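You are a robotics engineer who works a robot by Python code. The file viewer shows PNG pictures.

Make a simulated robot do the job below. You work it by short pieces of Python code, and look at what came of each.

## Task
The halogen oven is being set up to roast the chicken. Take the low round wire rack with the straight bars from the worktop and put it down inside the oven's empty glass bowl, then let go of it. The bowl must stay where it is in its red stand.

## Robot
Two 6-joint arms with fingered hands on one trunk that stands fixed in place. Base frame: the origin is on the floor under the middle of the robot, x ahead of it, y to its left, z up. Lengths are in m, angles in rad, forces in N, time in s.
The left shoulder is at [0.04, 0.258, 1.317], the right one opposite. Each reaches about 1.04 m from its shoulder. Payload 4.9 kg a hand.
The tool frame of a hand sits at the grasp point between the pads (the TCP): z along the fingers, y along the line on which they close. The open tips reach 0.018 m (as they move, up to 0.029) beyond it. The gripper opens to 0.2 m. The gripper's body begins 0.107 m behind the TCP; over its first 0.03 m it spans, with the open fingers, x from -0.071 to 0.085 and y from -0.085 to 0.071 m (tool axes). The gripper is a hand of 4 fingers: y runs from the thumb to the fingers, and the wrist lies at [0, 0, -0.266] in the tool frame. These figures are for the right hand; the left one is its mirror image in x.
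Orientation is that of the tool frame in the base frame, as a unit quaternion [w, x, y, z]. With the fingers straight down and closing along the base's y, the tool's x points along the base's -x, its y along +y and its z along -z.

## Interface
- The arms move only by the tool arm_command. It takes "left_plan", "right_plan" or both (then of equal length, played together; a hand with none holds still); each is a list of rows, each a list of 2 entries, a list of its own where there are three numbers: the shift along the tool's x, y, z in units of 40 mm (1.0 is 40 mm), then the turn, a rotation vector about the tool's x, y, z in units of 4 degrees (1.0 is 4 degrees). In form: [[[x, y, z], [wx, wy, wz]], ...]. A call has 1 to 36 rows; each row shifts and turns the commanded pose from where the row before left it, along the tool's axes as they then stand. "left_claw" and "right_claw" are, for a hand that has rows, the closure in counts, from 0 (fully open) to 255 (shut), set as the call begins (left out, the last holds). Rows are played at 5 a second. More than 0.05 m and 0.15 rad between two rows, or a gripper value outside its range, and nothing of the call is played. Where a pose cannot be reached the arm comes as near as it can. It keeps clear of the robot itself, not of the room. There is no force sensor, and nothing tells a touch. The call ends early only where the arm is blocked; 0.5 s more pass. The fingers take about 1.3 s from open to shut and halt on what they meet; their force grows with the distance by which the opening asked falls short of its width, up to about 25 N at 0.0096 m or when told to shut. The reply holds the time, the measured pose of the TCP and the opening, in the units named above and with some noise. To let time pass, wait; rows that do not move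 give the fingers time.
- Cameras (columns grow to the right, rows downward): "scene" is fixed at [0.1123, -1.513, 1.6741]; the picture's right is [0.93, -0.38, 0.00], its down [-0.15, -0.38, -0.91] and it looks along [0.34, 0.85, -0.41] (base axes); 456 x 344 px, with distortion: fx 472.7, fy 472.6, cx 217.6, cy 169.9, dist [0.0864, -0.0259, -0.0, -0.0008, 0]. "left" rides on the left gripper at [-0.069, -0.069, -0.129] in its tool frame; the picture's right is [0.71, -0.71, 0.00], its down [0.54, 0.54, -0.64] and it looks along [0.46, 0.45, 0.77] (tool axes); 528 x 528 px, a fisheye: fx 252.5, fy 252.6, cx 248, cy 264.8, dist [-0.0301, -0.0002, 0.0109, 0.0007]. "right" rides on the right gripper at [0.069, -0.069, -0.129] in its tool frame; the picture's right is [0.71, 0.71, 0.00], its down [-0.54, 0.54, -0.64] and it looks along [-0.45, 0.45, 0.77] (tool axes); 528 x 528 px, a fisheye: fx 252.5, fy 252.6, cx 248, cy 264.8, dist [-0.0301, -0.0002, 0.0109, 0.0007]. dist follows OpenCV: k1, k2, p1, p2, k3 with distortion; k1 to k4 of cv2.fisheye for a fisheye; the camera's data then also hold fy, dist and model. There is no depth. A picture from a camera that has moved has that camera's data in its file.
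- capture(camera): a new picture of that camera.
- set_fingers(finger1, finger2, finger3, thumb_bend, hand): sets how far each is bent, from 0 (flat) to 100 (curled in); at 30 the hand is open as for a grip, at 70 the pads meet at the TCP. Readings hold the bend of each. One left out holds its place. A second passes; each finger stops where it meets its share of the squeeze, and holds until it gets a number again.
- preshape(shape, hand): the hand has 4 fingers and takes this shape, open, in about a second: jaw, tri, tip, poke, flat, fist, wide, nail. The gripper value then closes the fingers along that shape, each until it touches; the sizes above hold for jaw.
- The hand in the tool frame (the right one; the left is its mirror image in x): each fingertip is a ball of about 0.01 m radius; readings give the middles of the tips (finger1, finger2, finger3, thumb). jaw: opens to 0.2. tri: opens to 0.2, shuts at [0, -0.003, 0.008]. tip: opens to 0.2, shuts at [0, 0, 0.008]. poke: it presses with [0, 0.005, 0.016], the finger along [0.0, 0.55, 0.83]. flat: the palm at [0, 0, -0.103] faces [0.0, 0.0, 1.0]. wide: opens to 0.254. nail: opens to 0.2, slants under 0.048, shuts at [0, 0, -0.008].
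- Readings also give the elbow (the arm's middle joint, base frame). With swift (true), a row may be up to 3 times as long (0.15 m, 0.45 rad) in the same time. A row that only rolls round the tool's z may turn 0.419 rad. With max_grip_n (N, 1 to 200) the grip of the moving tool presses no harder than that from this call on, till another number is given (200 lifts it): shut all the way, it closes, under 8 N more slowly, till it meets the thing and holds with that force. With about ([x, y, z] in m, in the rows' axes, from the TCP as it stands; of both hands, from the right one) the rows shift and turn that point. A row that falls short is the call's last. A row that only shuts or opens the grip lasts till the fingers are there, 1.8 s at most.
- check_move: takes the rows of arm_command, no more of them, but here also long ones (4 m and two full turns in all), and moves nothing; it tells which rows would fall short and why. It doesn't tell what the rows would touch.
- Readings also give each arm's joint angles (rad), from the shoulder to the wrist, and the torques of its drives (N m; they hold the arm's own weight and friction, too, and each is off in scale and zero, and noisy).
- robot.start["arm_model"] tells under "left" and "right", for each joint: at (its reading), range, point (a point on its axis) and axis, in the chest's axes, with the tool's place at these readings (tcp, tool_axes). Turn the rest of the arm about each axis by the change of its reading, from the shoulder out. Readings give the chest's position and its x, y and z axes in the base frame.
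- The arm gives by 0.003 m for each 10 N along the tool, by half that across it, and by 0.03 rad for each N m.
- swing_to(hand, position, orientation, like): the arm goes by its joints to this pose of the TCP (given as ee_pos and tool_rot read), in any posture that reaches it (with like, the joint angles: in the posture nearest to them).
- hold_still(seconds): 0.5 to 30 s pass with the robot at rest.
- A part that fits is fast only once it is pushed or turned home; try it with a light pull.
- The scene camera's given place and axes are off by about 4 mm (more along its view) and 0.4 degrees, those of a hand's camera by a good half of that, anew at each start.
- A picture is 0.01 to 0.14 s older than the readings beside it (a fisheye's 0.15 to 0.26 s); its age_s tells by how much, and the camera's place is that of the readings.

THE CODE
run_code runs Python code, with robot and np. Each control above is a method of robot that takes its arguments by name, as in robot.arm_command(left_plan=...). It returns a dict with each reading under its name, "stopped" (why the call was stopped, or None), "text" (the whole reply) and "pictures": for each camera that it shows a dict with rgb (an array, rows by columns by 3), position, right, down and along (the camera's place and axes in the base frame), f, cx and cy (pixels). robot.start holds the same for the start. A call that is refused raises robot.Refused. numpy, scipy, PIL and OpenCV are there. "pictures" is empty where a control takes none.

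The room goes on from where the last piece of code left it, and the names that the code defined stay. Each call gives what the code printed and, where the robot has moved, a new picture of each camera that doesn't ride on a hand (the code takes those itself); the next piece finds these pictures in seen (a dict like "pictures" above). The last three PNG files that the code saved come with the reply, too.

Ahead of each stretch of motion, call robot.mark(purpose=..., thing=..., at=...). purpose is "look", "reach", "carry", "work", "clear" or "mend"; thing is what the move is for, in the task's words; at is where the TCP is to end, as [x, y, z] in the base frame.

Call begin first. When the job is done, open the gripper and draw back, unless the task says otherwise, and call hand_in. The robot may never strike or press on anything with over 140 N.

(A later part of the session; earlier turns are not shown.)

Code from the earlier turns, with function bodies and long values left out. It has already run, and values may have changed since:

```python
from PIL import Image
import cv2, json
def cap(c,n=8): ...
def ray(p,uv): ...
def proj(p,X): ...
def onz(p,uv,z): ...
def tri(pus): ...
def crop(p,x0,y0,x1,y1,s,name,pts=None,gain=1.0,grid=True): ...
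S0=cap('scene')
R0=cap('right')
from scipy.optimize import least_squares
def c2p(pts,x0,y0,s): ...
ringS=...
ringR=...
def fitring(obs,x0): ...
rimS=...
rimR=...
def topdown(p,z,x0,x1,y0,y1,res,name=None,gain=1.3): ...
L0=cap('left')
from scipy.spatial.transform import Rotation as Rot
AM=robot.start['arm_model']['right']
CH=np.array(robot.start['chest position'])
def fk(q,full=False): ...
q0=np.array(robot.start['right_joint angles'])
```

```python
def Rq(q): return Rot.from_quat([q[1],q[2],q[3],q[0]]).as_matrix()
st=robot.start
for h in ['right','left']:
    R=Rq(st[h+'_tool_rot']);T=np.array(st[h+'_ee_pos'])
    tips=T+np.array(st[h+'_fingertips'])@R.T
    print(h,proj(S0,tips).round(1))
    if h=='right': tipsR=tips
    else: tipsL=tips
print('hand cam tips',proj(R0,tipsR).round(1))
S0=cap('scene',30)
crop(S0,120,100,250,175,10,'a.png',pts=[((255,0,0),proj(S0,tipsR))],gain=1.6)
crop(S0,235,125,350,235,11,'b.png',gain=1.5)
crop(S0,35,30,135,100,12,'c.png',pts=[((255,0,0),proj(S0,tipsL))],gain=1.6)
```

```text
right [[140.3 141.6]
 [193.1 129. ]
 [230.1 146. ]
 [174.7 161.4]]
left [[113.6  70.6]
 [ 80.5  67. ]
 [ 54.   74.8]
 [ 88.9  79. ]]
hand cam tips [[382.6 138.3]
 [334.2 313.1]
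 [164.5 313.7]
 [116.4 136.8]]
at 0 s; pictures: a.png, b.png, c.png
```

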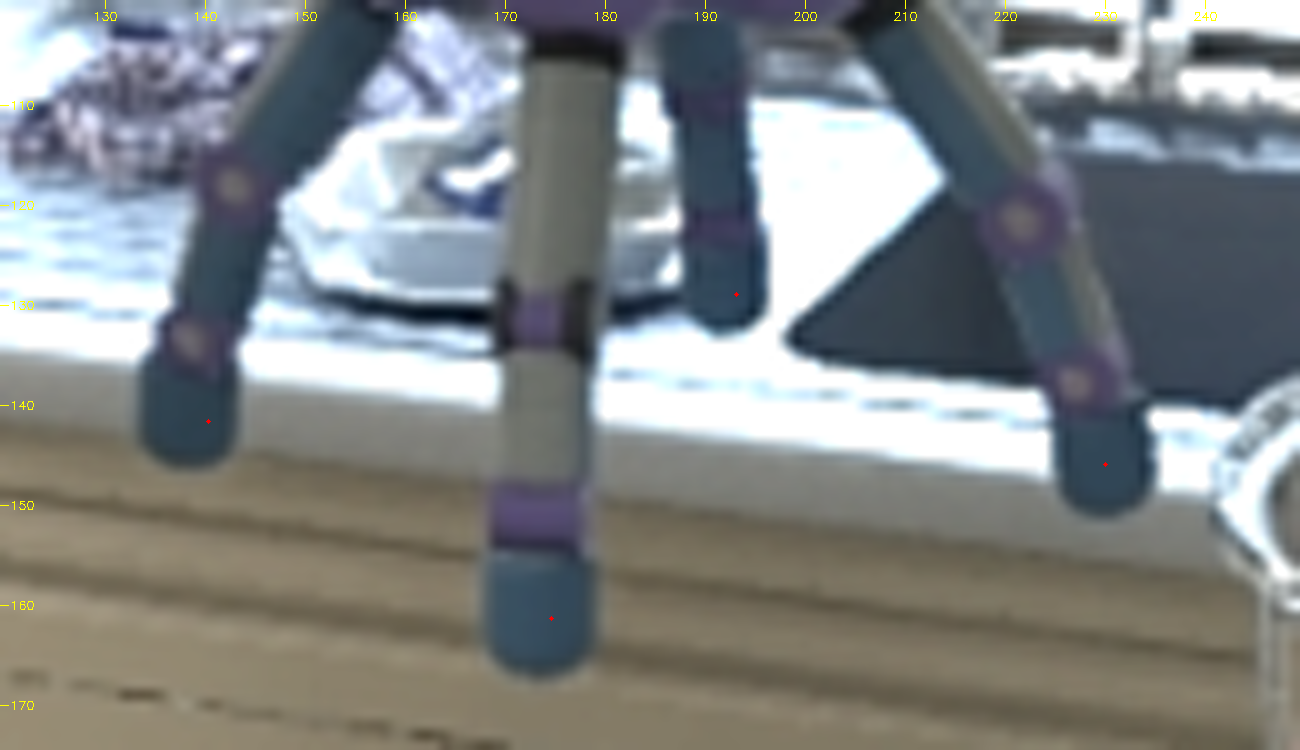

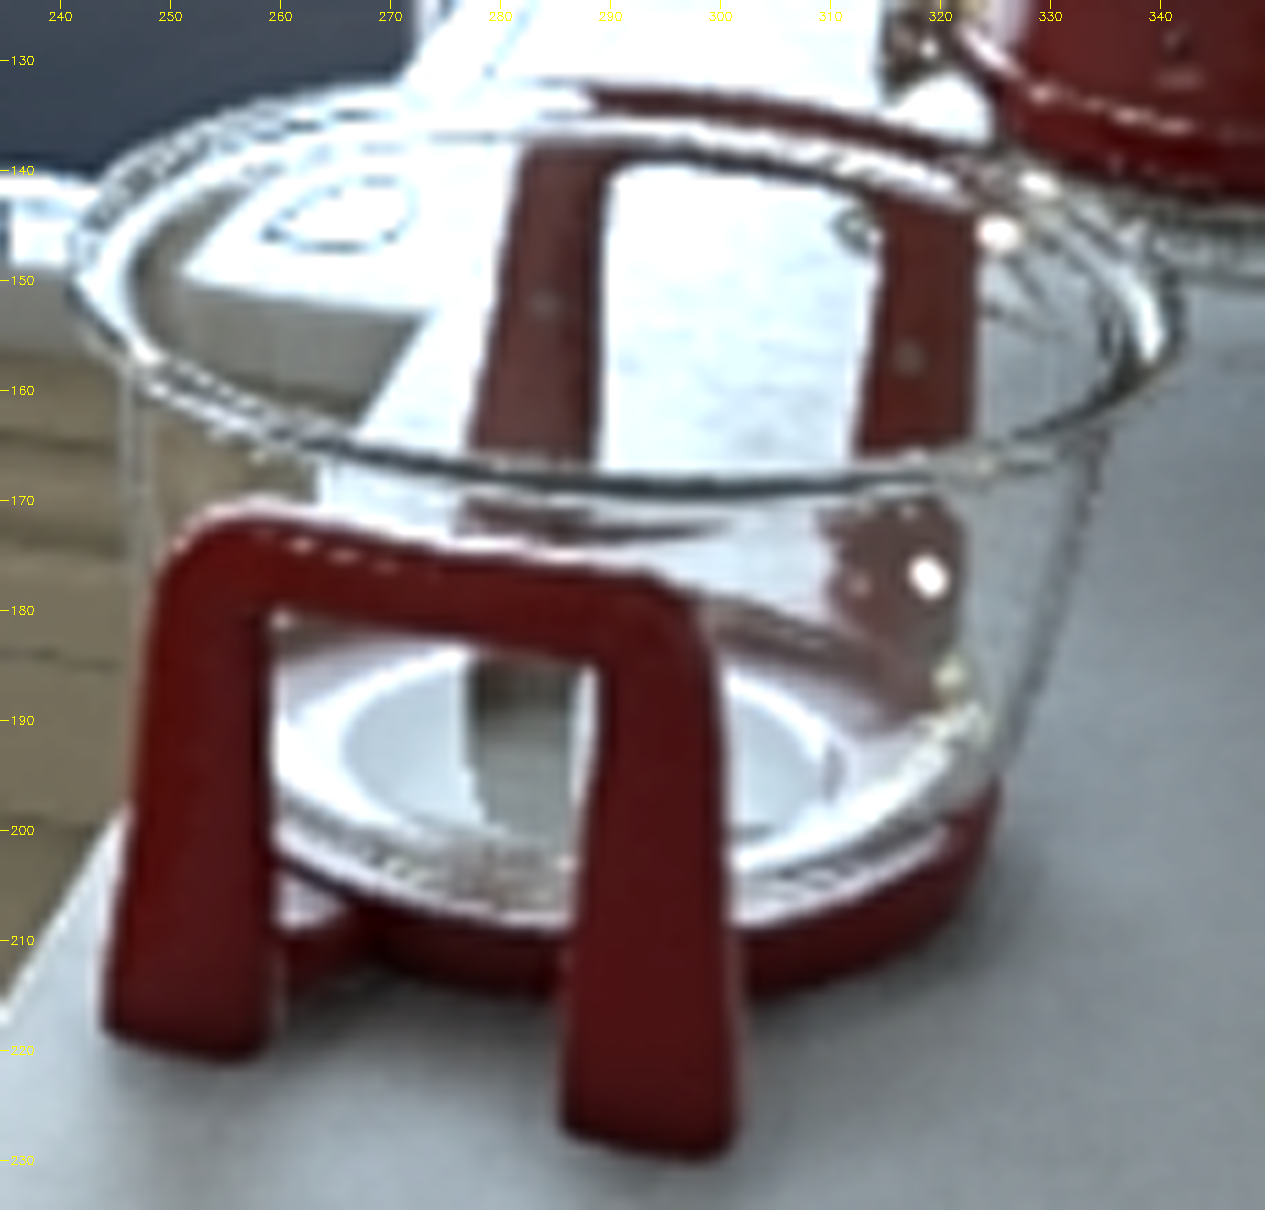

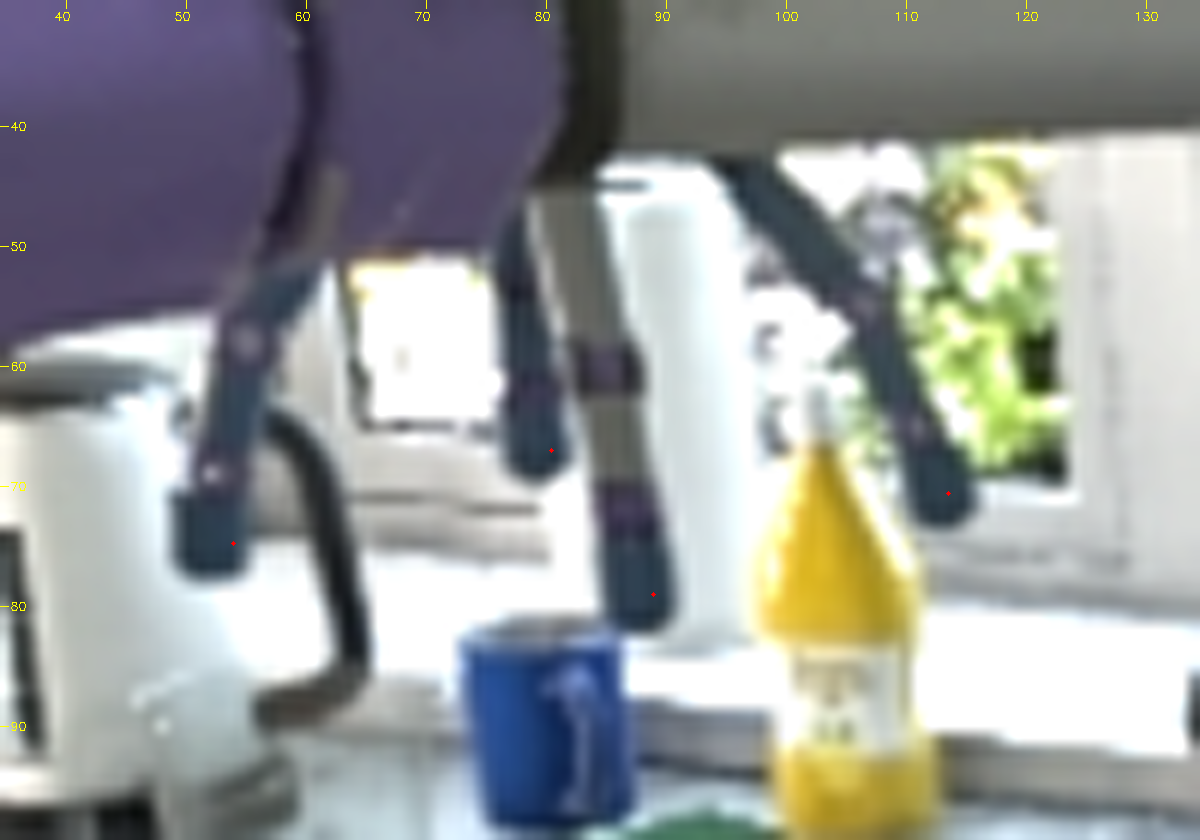

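```python
S0c=dict(S0);S0c['cx']=S0['cx']-1.2
C=np.array([0.891,-0.254])
def closest(p,uv,C):
    d=ray(p,uv)[0];o=p['position'];t=((C-o[:2])@d[:2])/(d[:2]@d[:2]);X=o+t*d
    return np.linalg.norm(X[:2]-C).round(4),X[2].round(3)
for uv in [(241,149),(342,153.5),(246,150),(335.5,152),(245.3,160),(246.3,176),(335.5,163.5),(331,179),(326,194),(325.3,197),(323,204),(265.8,192.5),(311,194.5)]:
    print(uv,closest(S0c,uv,C))
tt=np.linspace(0,2*np.pi,120)
def circ(c,r,z): return np.stack([c[0]+r*np.cos(tt),c[1]+r*np.sin(tt),z+0*tt],1)
cs=[((255,0,0),circ(C,0.165,1.10)),((0,255,0),circ(C,0.13,0.945)),((0,0,255),circ(C,0.127,0.915)),((255,0,255),circ(C,0.078,0.945))]
crop(S0,235,125,350,235,10,'b.png',gain=1.5,pts=[(c,proj(S0c,x)) for c,x in cs])
crop(R0,210,245,370,395,7,'a.png',gain=1.5,pts=[(c,proj(R0,x)) for c,x in cs])
```

```text
(241, 149) (np.float64(0.164), np.float64(1.096))
(342, 153.5) (np.float64(0.1637), np.float64(1.101))
(246, 150) (np.float64(0.1473), np.float64(1.092))
(335.5, 152) (np.float64(0.1432), np.float64(1.103))
(245.3, 160) (np.float64(0.1487), np.float64(1.055))
(246.3, 176) (np.float64(0.1438), np.float64(0.996))
(335.5, 163.5) (np.float64(0.1472), np.float64(1.063))
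(331, 179) (np.float64(0.1385), np.float64(1.006))
(326, 194) (np.float64(0.1276), np.float64(0.949))
(325.3, 197) (np.float64(0.1263), np.float64(0.937))
(323, 204) (np.float64(0.1211), np.float64(0.909))
(265.8, 192.5) (np.float64(0.0748), np.float64(0.934))
(311, 194.5) (np.float64(0.0786), np.float64(0.939))
at 0 s; pictures: b.png, a.png
```

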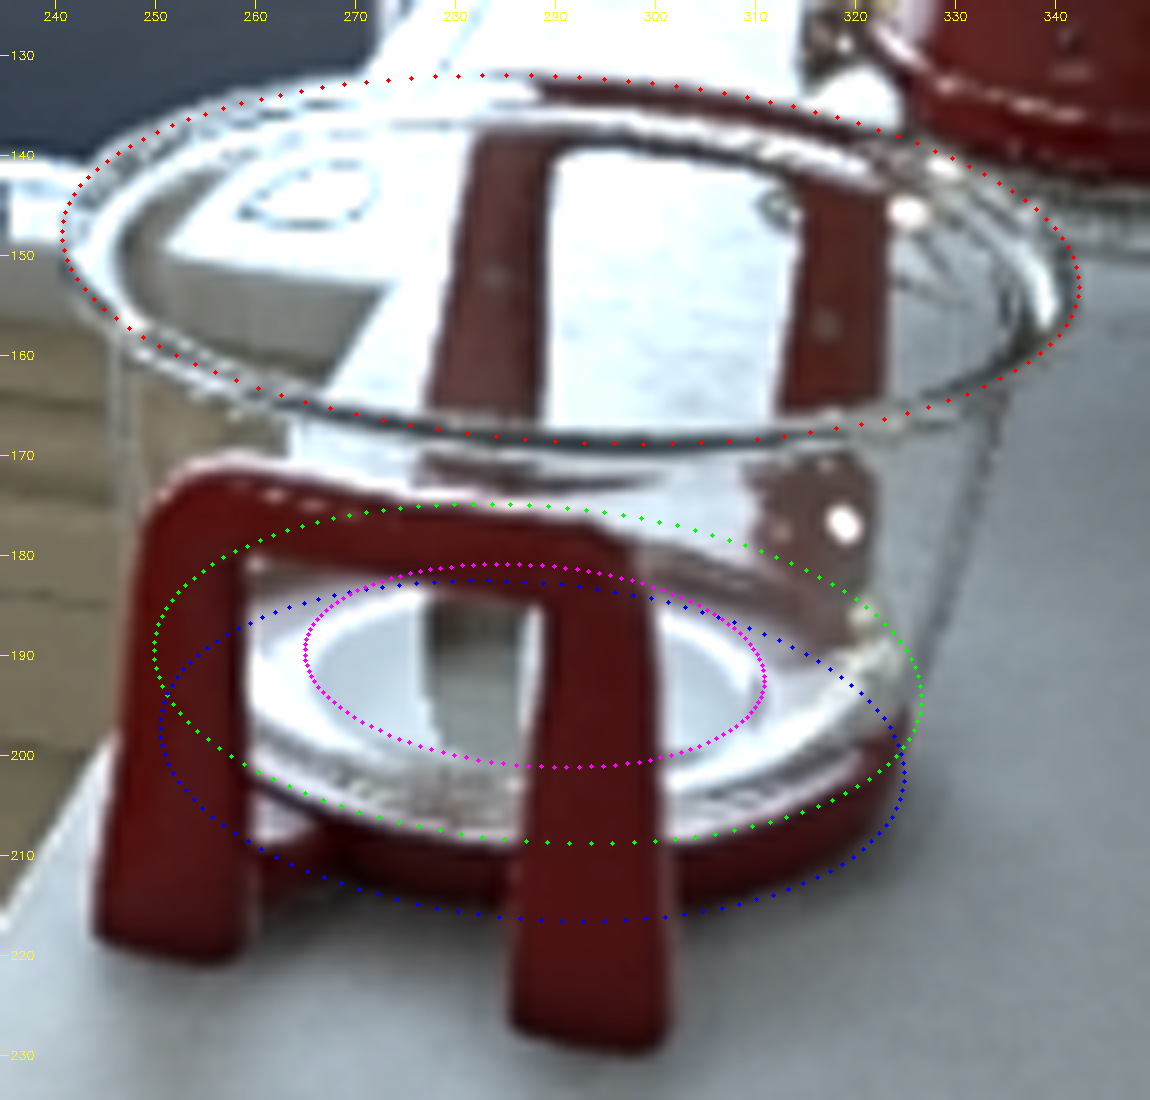

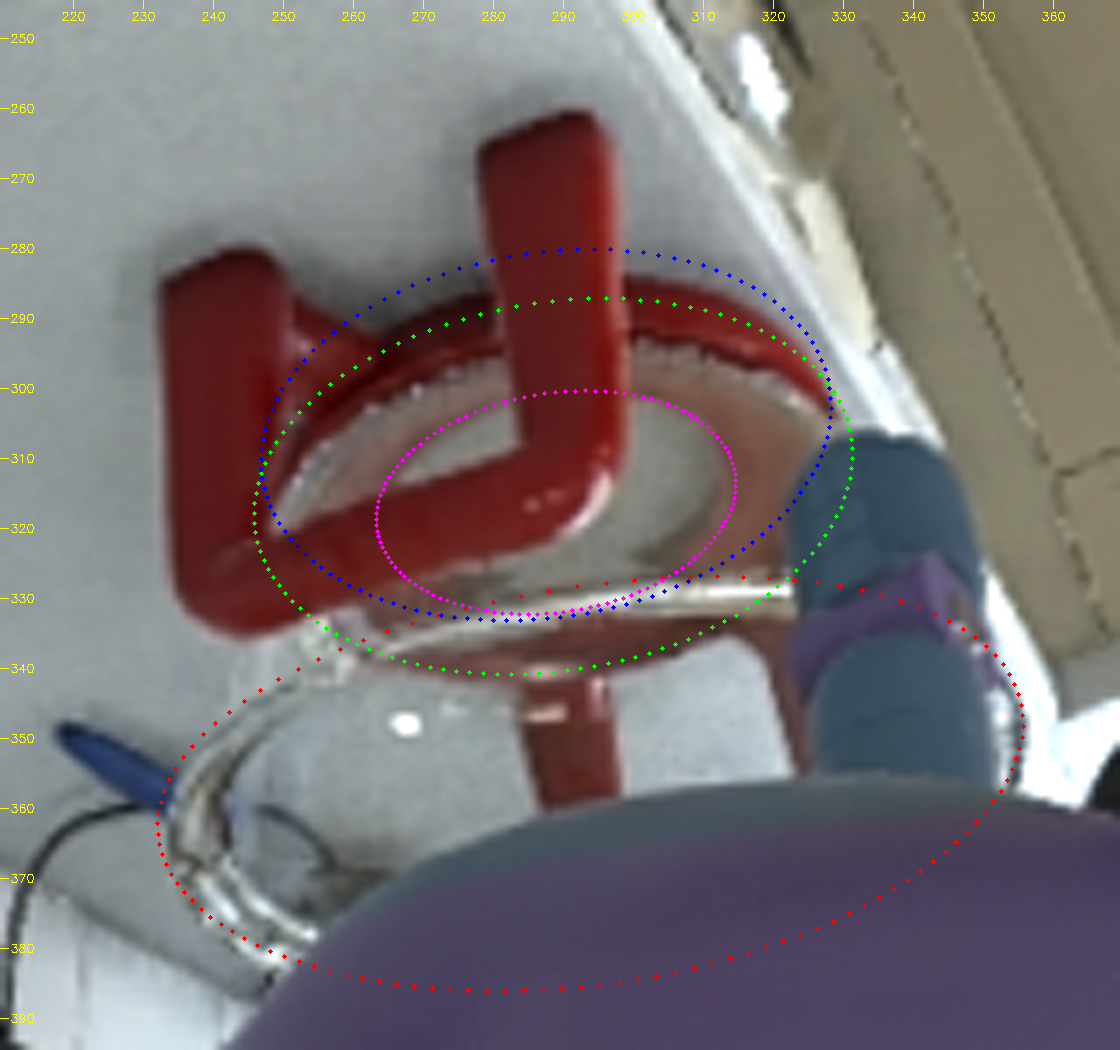

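```python
from scipy.spatial.transform import Slerp
Rcan=np.diag([-1.,1,-1])
def Rz(a): return Rot.from_euler('z',a,degrees=True).as_matrix()
def Ry(a): return Rot.from_euler('y',a,degrees=True).as_matrix()
def ori(head,tilt):
    # hand turned so that tool x points along heading; fingers lean forward along the heading
    return Rz(head)@Ry(-tilt)@Rz(180)@Rcan
print(ori(0,15).round(3))
def rows_from(poses,T0,R0_):
    rows=[];T,R=T0,R0_
    for T1,R1 in poses:
        rows.append([list(R.T@(T1-T)/0.04),list(np.degrees(Rot.from_matrix(R.T@R1).as_rotvec())/4)])
        T,R=T1,R1
    return [[[float(v) for v in a],[float(v) for v in b]] for a,b in rows]
Tc=np.array(st['right_ee_pos']);Rc=Rq(st['right_tool_rot'])
def approach(Tend,head,tilt,n):
    out=[]
    for i in range(1,n+1):
        s=i/n
        out.append((Tc+(np.array(Tend)-Tc)*s,ori(-210+(head+210)*s,tilt*s)))
    return out
print((ori(-210,0)-Rc).round(3))
for tilt,xt in [(15,0.865),(15,0.875),(18,0.875),(18,0.885),(20,0.885),(22,0.89)]:
    ps=approach([0.56,-0.60,1.0],-14,tilt,8)+[(np.array([0.57,-0.603,0.955]),ori(-14,tilt)),(np.array([0.6,-0.58,1.17]),ori(-14,tilt)),(np.array([xt,-0.254,1.17]),ori(0,tilt)),(np.array([xt,-0.254,1.08]),ori(0,tilt)),(np.array([xt,-0.254,0.99]),ori(0,tilt))]
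    r=robot.check_move(right_plan=rows_from(ps,Tc,Rc))
    print(tilt,xt,r['text'])
```

```text
[[ 0.966 -0.     0.259]
 [-0.    -1.     0.   ]
 [ 0.259 -0.    -0.966]]
[[-0. -0.  0.]
 [-0.  0.  0.]
 [ 0.  0. -0.]]
15 0.865 right hand would fall short: row 11, 12, 13 (row 11: joint 2 at its end (1 is at the shoulder); short by 0.328 m and 0.192 rad; another posture of the arm reaches the last pose)
right fingertips at the last pose, as now bent (base frame): [[0.973, -0.254, 1.011], [0.868, -0.363, 0.982], [0.762, -0.254, 0.954], [0.868, -0.144, 0.983]]
15 0.875 right hand would fall short: row 11, 12, 13 (row 11: joint 2 at its end (1 is at the shoulder); short by 0.337 m and 0.192 rad; another posture of the arm reaches the last pose)
right fingertips at the last pose, as now bent (base frame): [[0.983, -0.254, 1.011], [0.878, -0.363, 0.982], [0.772, -0.254, 0.954], [0.878, -0.144, 0.983]]
18 0.875 right hand would fall short: row 11, 12, 13 (row 11: joint 2 at its end (1 is at the shoulder); short by 0.326 m and 0.175 rad; another posture of the arm reaches the last pose)
right fingertips at the last pose, as now bent (base frame): [[0.982, -0.254, 1.016], [0.878, -0.363, 0.983], [0.774, -0.254, 0.949], [0.878, -0.144, 0.983]]
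18 0.885 right hand would fall short: row 11, 12, 13 (row 11: joint 2 at its end (1 is at the shoulder); short by 0.334 m and 0.175 rad; another posture of the arm reaches the last pose)
right fingertips at the last pose, as now bent (base frame): [[0.992, -0.254, 1.016], [0.888, -0.363, 0.983], [0.784, -0.254, 0.949], [0.888, -0.144, 0.983]]
20 0.885 right hand would fall short: row 11, 12, 13 (row 11: joint 2 at its end (1 is at the shoulder); short by 0.326 m and 0.175 rad; another posture of the arm reaches the last pose)
right fingertips at the last pose, as now bent (base frame): [[0.991, -0.254, 1.02], [0.888, -0.363, 0.983], [0.786, -0.254, 0.946], [0.888, -0.144, 0.983]]
22 0.89 right hand would fall short: row 11, 12, 13 (row 11: joint 2 at its end (1 is at the shoulder); short by 0.324 m and 0.175 rad; another posture of the arm reaches the last pose)
right fingertips at the last pose, as now bent (base frame): [[0.995, -0.254, 1.024], [0.894, -0.363, 0.983], [0.793, -0.254, 0.942], [0.894, -0.144, 0.983]]
at 0 s; pictures: scene
```

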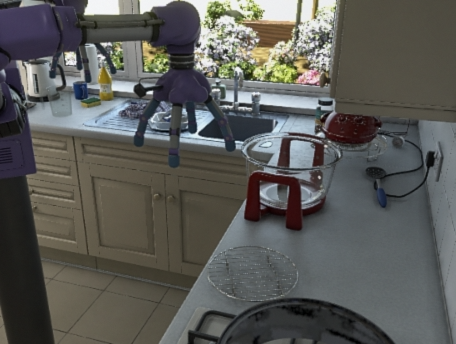

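```python
RNG=np.array(AM['range']);idx=[0,1,3,4,5,6]
def ik(T,R,qs,lim=True):
    def f(x):
        q=np.zeros(7);q[idx]=x;T1,R1=fk(q)
        return np.r_[T1-T,0.3*Rot.from_matrix(R1@R.T).as_rotvec()]
    x0=np.clip(np.array(qs)[idx],RNG[idx,0]+1e-3,RNG[idx,1]-1e-3)
    s=least_squares(f,x0,bounds=(RNG[idx,0],RNG[idx,1]),max_nfev=60) 
    q=np.zeros(7);q[idx]=s.x;return q,np.linalg.norm(s.fun)
def allik(T,R,n=25):
    rs=np.random.RandomState(0);out=[]
    for i in range(n):
        q,e=ik(np.array(T),R,rs.uniform(RNG[:,0],RNG[:,1]))
        if e<1e-3 and not any(np.abs(q-o).max()<0.05 for o in out): out.append(q)
    return out
for nm,T,R in [('start',Tc,Rc),('pick',[0.57,-0.603,0.955],ori(-14,18)),('lift',[0.6,-0.58,1.17],ori(-14,18)),('over',[0.88,-0.254,1.17],ori(0,18)),('in',[0.88,-0.254,0.99],ori(0,18))]:
    print(nm)
    for q in allik(T,R): print('  ',q.round(2),'elbow',fk(q,True)[2][3].round(2))
```

```text
start
   [ 0.13  2.19  0.    1.84 -1.53  1.87  1.72] elbow [ 0.05 -0.56  1.54]
   [ 0.13  2.19  0.    1.84  2.8  -1.87 -0.23] elbow [ 0.05 -0.56  1.54]
pick
   [-0.6   2.04  0.    1.68 -1.55  0.74 -1.27] elbow [ 0.16 -0.59  1.44]
   [ 0.13  1.1   0.    1.68  1.55 -1.74  2.44] elbow [ 0.1  -0.59  1.15]
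   [ 0.13  1.1   0.    1.68 -2.67  1.74 -1.77] elbow [ 0.1  -0.59  1.15]
   [-0.6   2.04  0.    1.68  1.98 -0.74  2.26] elbow [ 0.16 -0.59  1.44]
lift
   [-0.28  2.23  0.    1.63 -1.34  1.12 -1.53] elbow [ 0.14 -0.55  1.53]
   [ 0.71  0.91  0.    1.63  2.02 -2.72  2.99] elbow [ 0.22 -0.55  1.17]
   [ 0.71  0.91  0.    1.63  2.83  2.72 -2.48] elbow [ 0.22 -0.55  1.17]
   [-0.28  2.23  0.    1.63  2.41 -1.12  2.22] elbow [ 0.14 -0.55  1.53]
over
   [ 1.46 -0.01  0.    0.48  0.66 -2.    2.24] elbow [ 0.42 -0.26  1.31]
   [ 1.46 -0.01  0.    0.48  2.48  2.   -2.23] elbow [ 0.42 -0.26  1.31]
in
   [ 1.19 -0.01  0.    0.54  0.52 -1.71  2.1 ] elbow [ 0.4  -0.26  1.21]
   [ 1.19 -0.01  0.    0.54  2.62  1.71 -2.09] elbow [ 0.4  -0.26  1.21]
at 0 s; pictures: none, as the robot has not moved
```

```python
nv=np.array([0.762,-0.647,0]);uv_=np.array([0.647,0.762,0])
def swingcheck(qa,qb,verbose=False):
    Ta,_=fk(qa);Tb,_=fk(qb);dev=0;nmax=0;zmin=9
    for s in np.linspace(0,1,21):
        T,A,pts=fk(qa+(qb-qa)*s,True)
        d=Tb-Ta;t=np.clip((T-Ta)@d/(d@d),0,1);dev=max(dev,np.linalg.norm(T-Ta-t*d));nmax=max(nmax,T@nv);zmin=min(zmin,T[2])
        if verbose and round(s*20)%2==0: print(round(s,2),T.round(3),'n',(T@nv).round(3),'z-axis',A[:,2].round(2),'wrist',pts[5].round(2))
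    return round(dev,3),round(nmax,3),round(zmin,3)
qA=np.array([0.13,1.1,0,1.68,1.55,-1.74,2.44])
for T in [[0.55,-0.6,1.08],[0.5,-0.55,1.1],[0.45,-0.5,1.1],[0.4,-0.45,1.1]]:
  for tilt in [20,45,70]:
    q,e=ik(np.array(T),ori(-14,tilt),qA);print(T,tilt,q.round(2),round(e,4),swingcheck(q0,q))
q,e=ik(np.array([0.55,-0.6,1.08]),ori(-14,20),qA);swingcheck(q0,q,True)
# carry path
print('carry')
q=qA.copy()
for T,h in [([0.572,-0.604,0.955],-14),([0.572,-0.604,1.0],-14),([0.6,-0.575,1.08],-13),([0.65,-0.52,1.14],-10),([0.7,-0.46,1.17],-8),([0.78,-0.37,1.17],-4),([0.88,-0.254,1.17],0),([0.88,-0.254,1.08],0),([0.88,-0.254,0.99],0)]:
    q,e=ik(np.array(T),ori(h,20),q);print(T,q.round(2),round(e,4))
```

```text
[0.55, -0.6, 1.08] 20 [ 0.03  1.57  0.    1.79  1.88 -1.55  2.51] 0.0056 (np.float64(0.32), np.float64(0.948), np.float64(1.08))
[0.55, -0.6, 1.08] 45 [-0.08  1.57  0.    1.95  1.34 -1.22  2.74] 0.0759 (np.float64(0.281), np.float64(0.899), np.float64(1.075))
[0.55, -0.6, 1.08] 70 [-0.2   1.25  0.    2.04  0.42 -1.07  3.  ] 0.1155 (np.float64(0.233), np.float64(0.869), np.float64(1.057))
[0.5, -0.55, 1.1] 20 [ 0.1   1.57  0.    1.95  1.95 -1.75  2.74] 0.0334 (np.float64(0.317), np.float64(0.904), np.float64(1.102))
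[0.5, -0.55, 1.1] 45 [-0.02  1.56  0.    2.16  1.38 -1.51  3.  ] 0.0972 (np.float64(0.29), np.float64(0.84), np.float64(1.099))
[0.5, -0.55, 1.1] 70 [-0.24  0.92  0.    2.35  0.24 -1.48  3.  ] 0.133 (np.float64(0.243), np.float64(0.773), np.float64(1.076))
[0.45, -0.5, 1.1] 20 [ 0.11  1.57  0.    2.14  1.98 -1.87  2.99] 0.0535 (np.float64(0.311), np.float64(0.848), np.float64(1.104))
[0.45, -0.5, 1.1] 45 [ 0.03  1.51  0.    2.27  1.48 -1.65  3.  ] 0.1173 (np.float64(0.296), np.float64(0.806), np.float64(1.101))
[0.45, -0.5, 1.1] 70 [-0.44  0.74  0.    2.51 -0.02 -1.47  3.  ] 0.1237 (np.float64(0.239), np.float64(0.691), np.float64(1.068))
[0.4, -0.45, 1.1] 20 [ 0.03  1.84  0.    2.28  2.04 -1.61  3.  ] 0.0704 (np.float64(0.309), np.float64(0.775), np.float64(1.105))
[0.4, -0.45, 1.1] 45 [ 0.04  1.62  0.    2.37  1.61 -1.61  3.  ] 0.1421 (np.float64(0.299), np.float64(0.759), np.float64(1.107))
[0.4, -0.45, 1.1] 70 [-0.68  0.57  0.    2.51 -0.45 -1.13  3.  ] 0.1273 (np.float64(0.217), np.float64(0.663), np.float64(1.032))
0.0 [ 0.442 -0.502  1.278] n 0.661 z-axis [-0. -0. -1.] wrist [ 0.44 -0.5   1.54]
0.1 [ 0.5   -0.436  1.277] n 0.663 z-axis [ 0.2   0.29 -0.93] wrist [ 0.45 -0.51  1.53]
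0.2 [ 0.559 -0.382  1.311] n 0.673 z-axis [ 0.41  0.54 -0.74] wrist [ 0.45 -0.52  1.51]
0.3 [ 0.617 -0.364  1.367] n 0.706 z-axis [ 0.62  0.64 -0.45] wrist [ 0.45 -0.54  1.49]
0.4 [ 0.668 -0.392  1.419] n 0.763 z-axis [ 0.8   0.57 -0.18] wrist [ 0.46 -0.54  1.47]
0.5 [ 0.708 -0.458  1.441] n 0.836 z-axis [ 0.93  0.36 -0.01] wrist [ 0.46 -0.55  1.44]
0.6 [ 0.727 -0.541  1.416] n 0.904 z-axis [ 1.    0.07 -0.02] wrist [ 0.46 -0.56  1.42]
0.7 [ 0.72  -0.61   1.346] n 0.944 z-axis [ 0.96 -0.17 -0.21] wrist [ 0.46 -0.57  1.4 ]
0.8 [ 0.686 -0.645  1.248] n 0.94 z-axis [ 0.83 -0.28 -0.49] wrist [ 0.47 -0.57  1.38]
0.9 [ 0.628 -0.637  1.152] n 0.891 z-axis [ 0.6  -0.24 -0.76] wrist [ 0.47 -0.57  1.35]
1.0 [ 0.554 -0.599  1.08 ] n 0.81 z-axis [ 0.32 -0.08 -0.94] wrist [ 0.47 -0.58  1.33]
carry
[0.572, -0.604, 0.955] [ 0.09  1.14  0.    1.7   1.53 -1.65  2.43] 0.0
[0.572, -0.604, 1.0] [ 0.13  1.21  0.    1.72  1.62 -1.71  2.48] 0.0
[0.6, -0.575, 1.08] [ 0.44  1.01  0.    1.71  1.71 -2.18  2.65] 0.0
[0.65, -0.52, 1.14] [ 0.74  0.69  0.    1.62  1.78 -2.69  2.88] 0.0
[0.7, -0.46, 1.17] [ 0.91  0.46  0.    1.51  1.69 -2.86  2.94] 0.0055
[0.78, -0.37, 1.17] [ 1.08  0.2   0.    1.24  1.2  -2.6   2.62] 0.0
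[0.88, -0.254, 1.17] [ 1.39 -0.01  0.    0.61  0.68 -2.03  2.25] 0.0
[0.88, -0.254, 1.08] [ 1.23 -0.01  0.    0.69  0.61 -1.91  2.19] 0.0
[0.88, -0.254, 0.99] [ 1.14 -0.01  0.    0.65  0.52 -1.72  2.1 ] 0.0
at 0 s; pictures: none, as the robot has not moved
```

```python
TH=18
HP=np.array([[.07,0,-.11],[-.07,0,-.11],[0,.07,-.11],[0,-.07,-.11],[.085,-.085,-.129],[.075,0,.02],[-.075,0,.02],[0,.075,.02],[0,-.075,.02]])
def handn(qa,qb):
    m=0
    for s in np.linspace(0,1,21):
        T,A=fk(qa+(qb-qa)*s);X=T+HP@A.T
        hi=X[X[:,2]>1.25]
        if len(hi): m=max(m,(hi@nv).max())
    return round(m,3)
Thov=np.array([0.575,-0.60,1.03])
qh,e=ik(Thov,ori(-14,TH),qA);print(qh.round(2),e)
for qm in [[0.1,1.33,0,1.9,0.6,-0.45,2.2],[0.05,1.33,0,1.95,0.7,-0.5,2.2],[0.0,1.3,0,1.95,0.9,-0.5,2.2],[0.0,1.3,0,1.9,1.0,-0.55,2.2]]:
    qm=np.array(qm);print(qm,fk(qm)[0].round(3),swingcheck(q0,qm),handn(q0,qm),swingcheck(qm,qh),handn(qm,qh))
qm=np.array([0.05,1.33,0,1.95,0.7,-0.5,2.2]);swingcheck(q0,qm,True);swingcheck(qm,qh,True)
print('carry')
q=qh.copy()
for T,h,t in [([0.572,-0.604,0.96],-14,18),([0.575,-0.602,1.0],-14,18),([0.62,-0.585,1.08],-11,20),([0.68,-0.54,1.14],-6,22),([0.73,-0.48,1.175],-2,23),([0.79,-0.38,1.18],0,21),([0.875,-0.254,1.175],0,18),([0.875,-0.254,1.08],0,18),([0.875,-0.254,1.0],0,18)]:
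    q,e=ik(np.array(T),ori(h,t),q);print(T,'n %.2f u %.2f'%(np.dot(T,nv),np.dot(T,uv_)),q.round(2),round(e,4))
```

```text
[ 0.25  1.14  0.    1.7   1.69 -1.93  2.55] 1.1939083573186657e-09
[ 0.1   1.33  0.    1.9   0.6  -0.45  2.2 ] [ 0.73  -0.519  1.272] (np.float64(0.184), np.float64(0.892), np.float64(1.263)) 0.956 (np.float64(0.064), np.float64(0.927), np.float64(1.03)) 0.973
[ 0.05  1.33  0.    1.95  0.7  -0.5   2.2 ] [ 0.719 -0.491  1.231] (np.float64(0.188), np.float64(0.866), np.float64(1.231)) 0.928 (np.float64(0.056), np.float64(0.903), np.float64(1.03)) 0.915
[ 0.    1.3   0.    1.95  0.9  -0.5   2.2 ] [ 0.709 -0.47   1.177] (np.float64(0.201), np.float64(0.849), np.float64(1.177)) 0.916 (np.float64(0.043), np.float64(0.877), np.float64(1.03)) 0.812
[ 0.    1.3   0.    1.9   1.   -0.55  2.2 ] [ 0.71  -0.498  1.154] (np.float64(0.217), np.float64(0.871), np.float64(1.154)) 0.941 (np.float64(0.035), np.float64(0.88), np.float64(1.03)) 0.816
0.0 [ 0.442 -0.502  1.278] n 0.661 z-axis [-0. -0. -1.] wrist [ 0.44 -0.5   1.54]
0.1 [ 0.48 -0.45  1.26] n 0.657 z-axis [ 0.13  0.23 -0.96] wrist [ 0.45 -0.51  1.52]
0.2 [ 0.517 -0.399  1.263] n 0.652 z-axis [ 0.26  0.46 -0.85] wrist [ 0.45 -0.52  1.49]
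0.3 [ 0.554 -0.358  1.283] n 0.654 z-axis [ 0.39  0.63 -0.67] wrist [ 0.45 -0.53  1.46]
0.4 [ 0.591 -0.336  1.315] n 0.667 z-axis [ 0.52  0.73 -0.45] wrist [ 0.45 -0.53  1.43]
0.5 [ 0.626 -0.336  1.347] n 0.694 z-axis [ 0.64  0.73 -0.22] wrist [ 0.46 -0.53  1.41]
0.6 [ 0.659 -0.358  1.368] n 0.733 z-axis [ 0.76  0.65 -0.04] wrist [ 0.46 -0.53  1.38]
0.7 [ 0.687 -0.395  1.369] n 0.779 z-axis [0.86 0.5  0.07] wrist [ 0.46 -0.53  1.35]
0.8 [ 0.709 -0.436  1.346] n 0.822 z-axis [0.94 0.33 0.08] wrist [ 0.46 -0.52  1.33]
0.9 [ 0.72  -0.471  1.298] n 0.854 z-axis [ 0.99  0.17 -0.01] wrist [ 0.46 -0.52  1.3 ]
1.0 [ 0.719 -0.491  1.231] n 0.866 z-axis [ 0.98  0.06 -0.17] wrist [ 0.46 -0.51  1.28]
0.0 [ 0.719 -0.491  1.231] n 0.866 z-axis [ 0.98  0.06 -0.17] wrist [ 0.46 -0.51  1.28]
0.1 [ 0.719 -0.52   1.208] n 0.884 z-axis [ 0.97 -0.02 -0.26] wrist [ 0.46 -0.52  1.28]
0.2 [ 0.713 -0.546  1.184] n 0.896 z-axis [ 0.93 -0.08 -0.36] wrist [ 0.47 -0.52  1.28]
0.3 [ 0.704 -0.566  1.159] n 0.902 z-axis [ 0.88 -0.13 -0.46] wrist [ 0.47 -0.53  1.28]
0.4 [ 0.691 -0.582  1.134] n 0.903 z-axis [ 0.82 -0.16 -0.55] wrist [ 0.47 -0.54  1.28]
0.5 [ 0.675 -0.593  1.11 ] n 0.897 z-axis [ 0.74 -0.18 -0.65] wrist [ 0.48 -0.55  1.28]
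0.6 [ 0.657 -0.599  1.089] n 0.888 z-axis [ 0.66 -0.17 -0.73] wrist [ 0.48 -0.55  1.28]
0.7 [ 0.637 -0.603  1.069] n 0.875 z-axis [ 0.57 -0.16 -0.8 ] wrist [ 0.48 -0.56  1.28]
0.8 [ 0.616 -0.603  1.053] n 0.86 z-axis [ 0.48 -0.14 -0.87] wrist [ 0.49 -0.57  1.28]
0.9 [ 0.595 -0.602  1.04 ] n 0.843 z-axis [ 0.39 -0.11 -0.91] wrist [ 0.49 -0.57  1.28]
1.0 [ 0.575 -0.6    1.03 ] n 0.826 z-axis [ 0.3  -0.07 -0.95] wrist [ 0.5  -0.58  1.28]
carry
[0.572, -0.604, 0.96] n 0.83 u -0.09 [ 0.14  1.1   0.    1.67  1.55 -1.76  2.45] 0.0
[0.575, -0.602, 1.0] n 0.83 u -0.09 [ 0.21  1.12  0.    1.69  1.63 -1.85  2.5 ] 0.0
[0.62, -0.585, 1.08] n 0.85 u -0.04 [ 0.52  0.93  0.    1.62  1.66 -2.23  2.57] 0.0
[0.68, -0.54, 1.14] n 0.87 u 0.03 [ 0.8   0.68  0.    1.5   1.61 -2.5   2.59] 0.0
[0.73, -0.48, 1.175] n 0.87 u 0.11 [ 0.96  0.48  0.    1.4   1.49 -2.6   2.58] 0.0
[0.79, -0.38, 1.18] n 0.85 u 0.22 [ 1.11  0.22  0.    1.2   1.19 -2.54  2.5 ] 0.0
[0.875, -0.254, 1.175] n 0.83 u 0.37 [ 1.44 -0.01  0.    0.55  0.69 -2.05  2.27] 0.0
[0.875, -0.254, 1.08] n 0.83 u 0.37 [ 1.26 -0.01  0.    0.65  0.63 -1.94  2.21] 0.0
[0.875, -0.254, 1.0] n 0.83 u 0.37 [ 1.17 -0.01  0.    0.62  0.55 -1.77  2.13] 0.0
at 0 s; pictures: none, as the robot has not moved
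```

```python
def plen(qa,qb):
    P=np.array([fk(qa+(qb-qa)*s)[0] for s in np.linspace(0,1,11)]);return np.linalg.norm(np.diff(P,axis=0),axis=1).sum()
rs=np.random.RandomState(1);res=[]
for i in range(250):
    qm=np.array([rs.uniform(-0.25,0.2),rs.uniform(1.15,1.33),0,rs.uniform(1.85,2.2),rs.uniform(-0.3,0.9),rs.uniform(-0.6,-0.4),2.2])
    a=swingcheck(q0,qm);b=swingcheck(qm,qh)
    if max(a[0],b[0])>0.16 or min(a[2],b[2])<1.029: continue
    hn=max(handn(q0,qm),handn(qm,qh))
    if hn>0.91: continue
    res.append((plen(q0,qm)+plen(qm,qh),qm,a,b,hn))
res.sort(key=lambda r:r[0])
for r in res[:6]: print(round(r[0],3),r[1].round(2),fk(r[1])[0].round(3),[float(v) for v in r[2]+r[3]],r[4])
```

```text
0.764 [-0.25  1.29  0.    2.16 -0.01 -0.58  2.2 ] [ 0.66  -0.409  1.136] [0.131, 0.768, 1.136, 0.079, 0.887, 1.029] 0.779
0.768 [-0.22  1.32  0.    2.05 -0.06 -0.55  2.2 ] [ 0.685 -0.474  1.143] [0.147, 0.828, 1.143, 0.094, 0.914, 1.03] 0.848
0.773 [-0.19  1.17  0.    2.15 -0.02 -0.52  2.2 ] [ 0.668 -0.399  1.156] [0.127, 0.767, 1.156, 0.077, 0.884, 1.029] 0.797
0.776 [-0.17  1.31  0.    2.05  0.07 -0.6   2.2 ] [ 0.69  -0.479  1.159] [0.159, 0.836, 1.159, 0.084, 0.909, 1.03] 0.86
0.776 [-0.24  1.24  0.    2.13 -0.28 -0.47  2.2 ] [ 0.666 -0.403  1.157] [0.104, 0.768, 1.157, 0.1, 0.905, 1.029] 0.781
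0.779 [-0.13  1.21  0.    2.04 -0.04 -0.47  2.2 ] [ 0.695 -0.454  1.176] [0.139, 0.823, 1.176, 0.089, 0.913, 1.03] 0.862
at 0 s; pictures: none, as the robot has not moved
```

```python
qm=np.array([-0.05,1.25,0,2.1,0.05,-0.52,2.2])
print(fk(qm)[0].round(3),swingcheck(q0,qm),handn(q0,qm),swingcheck(qm,qh),handn(qm,qh))
def quat(R):
    x=Rot.from_matrix(R).as_quat();return [float(x[3]),float(x[0]),float(x[1]),float(x[2])]
def show(r):
    print('t',r['clock'],'stopped',r['stopped'],'pos',r['right_ee_pos'],'rot',r['right_tool_rot'],'gap',r['right_finger_gap'],r['right_shape'],'bend',r['right_bend'])
    print(' tips',r['right_fingertips']);print(' q',r['right_joint angles'],'tau',r['right_joint torques'])
a=swingcheck(q0,qm)
assert a[0]<0.17 and handn(q0,qm)<0.91 and handn(qm,qh)<0.91
robot.mark(purpose='reach',thing='low round wire rack',at=[0.572,-0.604,0.96])
r=robot.set_fingers(finger1=50,finger2=52.5,finger3=66,thumb_bend=52.5,hand='right');show(r)
Tm,Rm=fk(qm)
r=robot.swing_to(hand='right',position=[float(v) for v in Tm],orientation=quat(Rm),like=[float(v) for v in qm]);show(r);print(r['text'][:300])
R1=cap('right',4);Image.fromarray(R1['rgb']).resize((1056,1056),Image.BICUBIC).save('a.png')
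```

```text
[ 0.695 -0.431  1.236] (np.float64(0.133), np.float64(0.809), np.float64(1.232)) 0.858 (np.float64(0.09), np.float64(0.906), np.float64(1.03)) 0.915
Traceback (most recent call last):
  File "code13", line 10, in <module>
    assert a[0]<0.17 and handn(q0,qm)<0.91 and handn(qm,qh)<0.91
           ^^^^^^^^^^^^^^^^^^^^^^^^^^^^^^^^^^^^^^^^^^^^^^^^^^^^^
AssertionError
at 0 s; pictures: none, as the robot has not moved
```

```python
qm=np.array([-0.09,1.25,0,2.13,0.12,-0.52,2.2])
print(fk(qm)[0].round(3),swingcheck(q0,qm),handn(q0,qm),swingcheck(qm,qh),handn(qm,qh))
a=swingcheck(q0,qm)
assert a[0]<0.17 and handn(q0,qm)<0.91 and handn(qm,qh)<0.91
robot.mark(purpose='reach',thing='low round wire rack',at=[0.572,-0.604,0.96])
r=robot.set_fingers(finger1=50,finger2=52.5,finger3=66,thumb_bend=52.5,hand='right');show(r)
Tm,Rm=fk(qm)
r=robot.swing_to(hand='right',position=[float(v) for v in Tm],orientation=quat(Rm),like=[float(v) for v in qm]);show(r);print(r['text'][:300])
R1=cap('right',4);Image.fromarray(R1['rgb']).resize((1056,1056),Image.BICUBIC).save('a.png')
```

```text
[ 0.685 -0.411  1.209] (np.float64(0.132), np.float64(0.788), np.float64(1.209)) 0.843 (np.float64(0.083), np.float64(0.893), np.float64(1.03)) 0.843
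t 1.3 stopped None pos [0.4401, -0.5013, 1.278] rot [0.0, 0.259, 0.966, 0.0] gap 0.0891 fingers bend [43.0, 45.0, 48.0, 52.0]
 tips [[0.0748, 0.0002, 0.0132], [0.0005, 0.0706, 0.014], [-0.0614, -0.0005, 0.0154], [0.0, -0.0717, 0.0136]]
 q [0.122, 2.199, 0.0, 1.836, -1.525, 1.862, 1.717] tau [13.47, 17.12, 0.09, -6.91, -0.09, -0.07, -0.06]
t 6.1 stopped None pos [0.6868, -0.4121, 1.2089] rot [0.222, 0.656, 0.302, 0.655] gap 0.0663 fingers bend [50.0, 52.0, 66.0, 52.0]
 tips [[0.061, 0.0005, 0.0081], [-0.0001, 0.0554, 0.0081], [-0.0209, 0.0004, 0.008], [0.0003, -0.0552, 0.0093]]
 q [-0.087, 1.236, 0.0, 2.126, 0.119, -0.511, 2.182] tau [15.11, 17.15, -0.19, 5.18, -0.76, 0.27, 0.03]
clock: 6.1
left_ee_pos: [0.328, 0.3642, 1.2782]
left_tool_rot: [0.0, 0.0, 1.0, -0.001]
left_finger_gap: 0.2001
left_shape: jaw
left_bend: [30.0, 30.0, 30.0, 30.0]
left_fingertips: [[-0.11, -0.0004, 0.0083], [0.0001, 0.1099, 0.0082], [0.11, -0.0002, 0.0079], [0.0, -0.11, 0.0088]]
left_joint angles: [
at 6 s; pictures: scene, a.png
```

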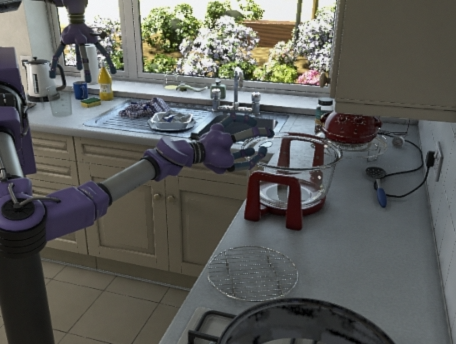

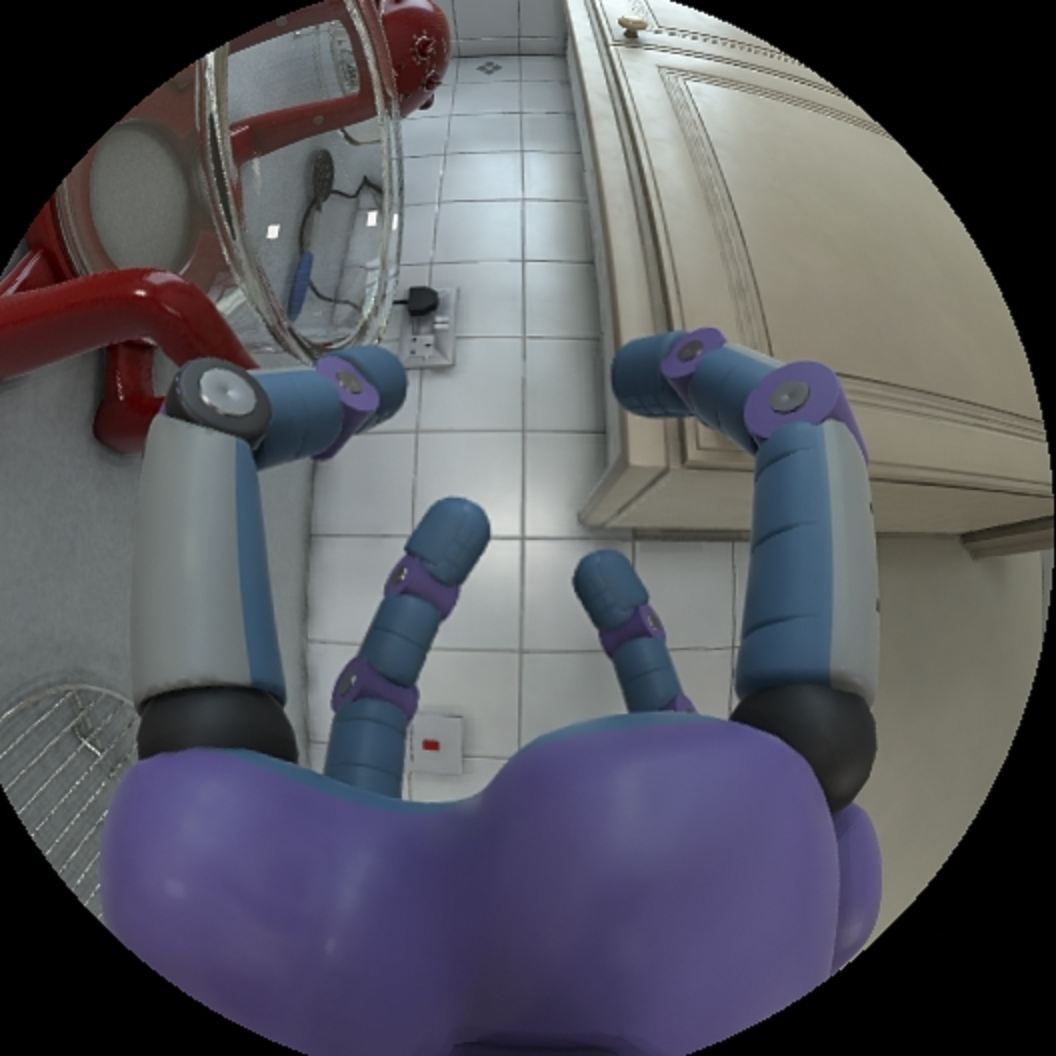

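```python
R1=cap('right',10)
print('cab',tri([(S0c,(332,108)),(R1,(316,232.5))]))
print('knob',tri([(S0c,(323,80)),(R1,(316,12))]))
crop(R1,0,0,220,230,5,'a.png',gain=1.5,pts=[(c,proj(R1,x)) for c,x in cs])
crop(R1,0,325,80,460,8,'b.png',gain=1.5,pts=[((255,0,0),proj(R1,circ([0.584,-0.607],0.1155,0.937)))])
crop(R1,150,150,380,330,5,'c.png',gain=1.3)
```

```text
cab (array([ 0.86785159, -0.48638434,  1.30088452]), [array([0.2, 1.6]), array([ 2.9, -0.9])])
knob (array([ 1.07309702, -0.10393911,  1.30516391]), [array([-4.9, -7.4]), array([-13. ,   7.2])])
at 6 s; pictures: a.png, b.png, c.png
```

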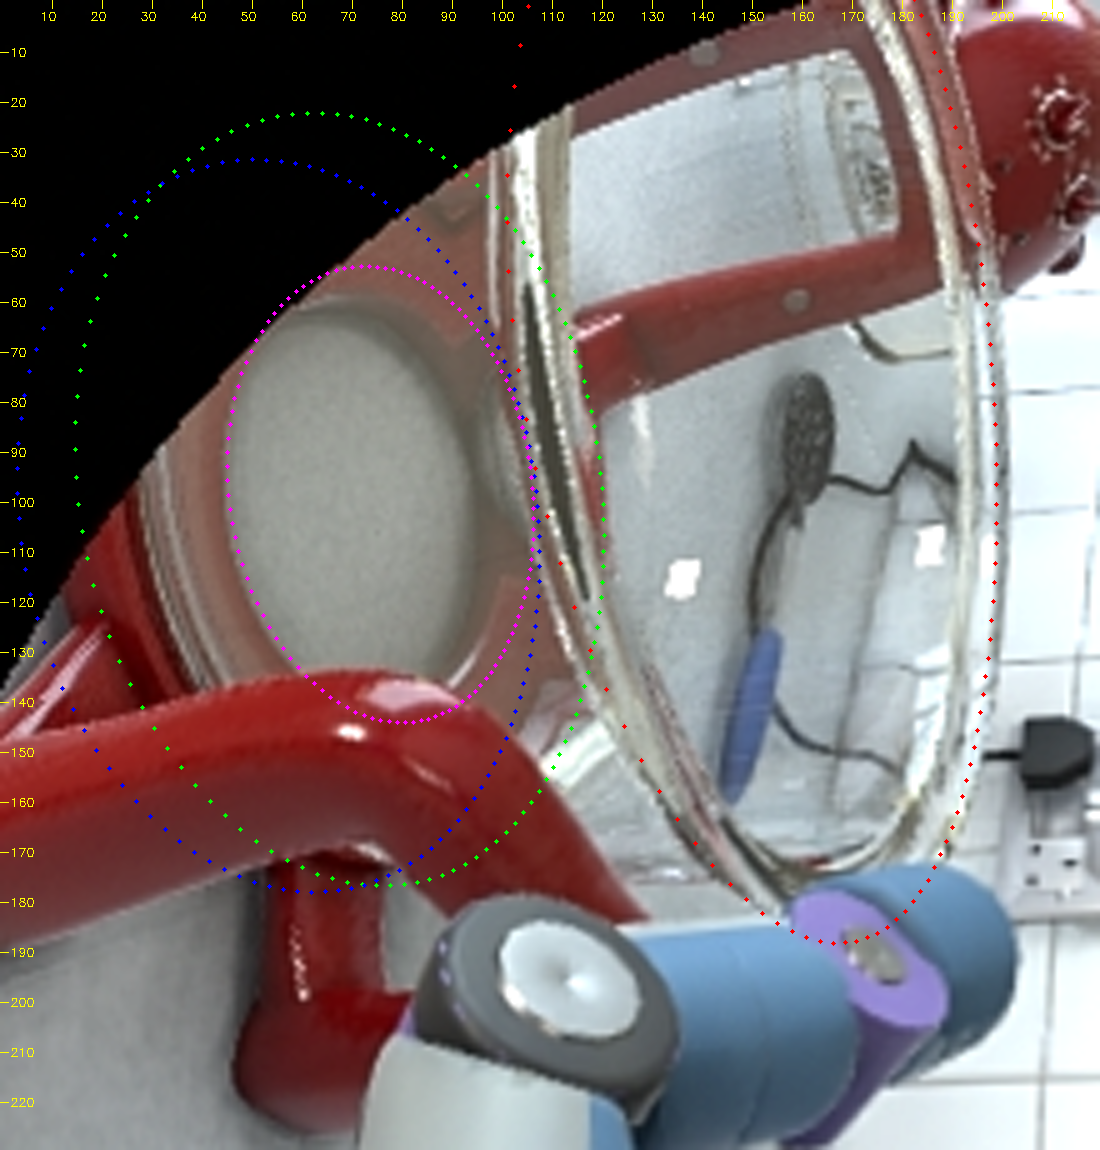

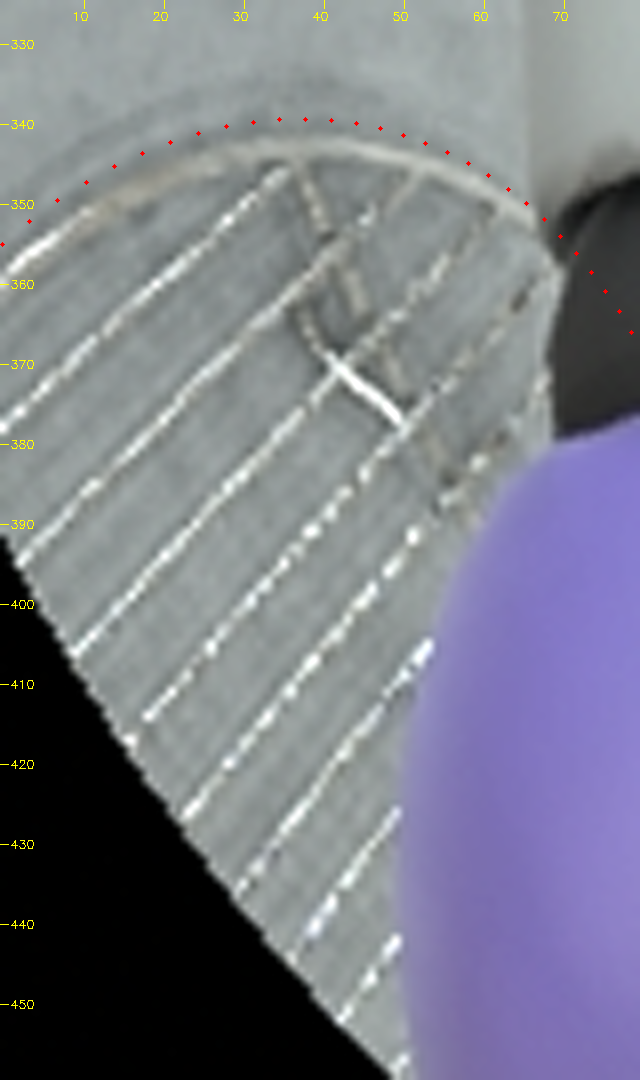

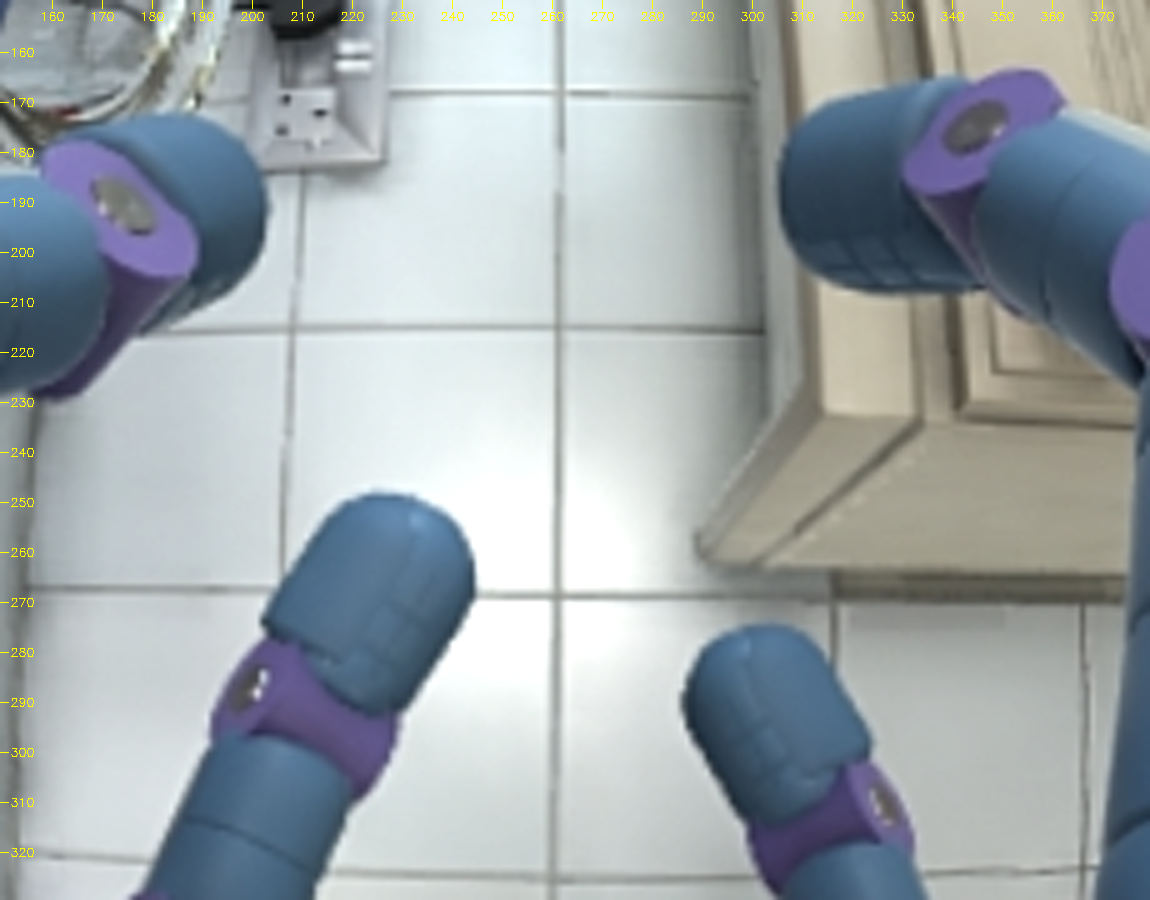

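```python
r=robot.swing_to(hand='right',position=[float(v) for v in Thov],orientation=quat(ori(-14,TH)),like=[float(v) for v in qh]);show(r)
R2=cap('right',10);Image.fromarray(R2['rgb']).resize((1056,1056),Image.BICUBIC).save('a.png')
topdown(R2,0.937,0.44,0.73,-0.75,-0.46,0.0003,'b.png',gain=1.1)
```

```text
t 9.6 stopped None pos [0.5742, -0.5981, 1.0298] rot [0.019, 0.98, -0.119, 0.156] gap 0.0663 fingers bend [50.0, 52.0, 66.0, 52.0]
 tips [[0.061, 0.0005, 0.0081], [-0.0001, 0.0554, 0.0081], [-0.0209, 0.0004, 0.008], [0.0003, -0.0552, 0.0093]]
 q [0.255, 1.14, 0.0, 1.7, 1.684, -1.927, 2.545] tau [18.12, 20.29, -0.06, 4.83, -0.29, 0.29, -0.01]
at 10 s; pictures: scene, a.png, b.png
```

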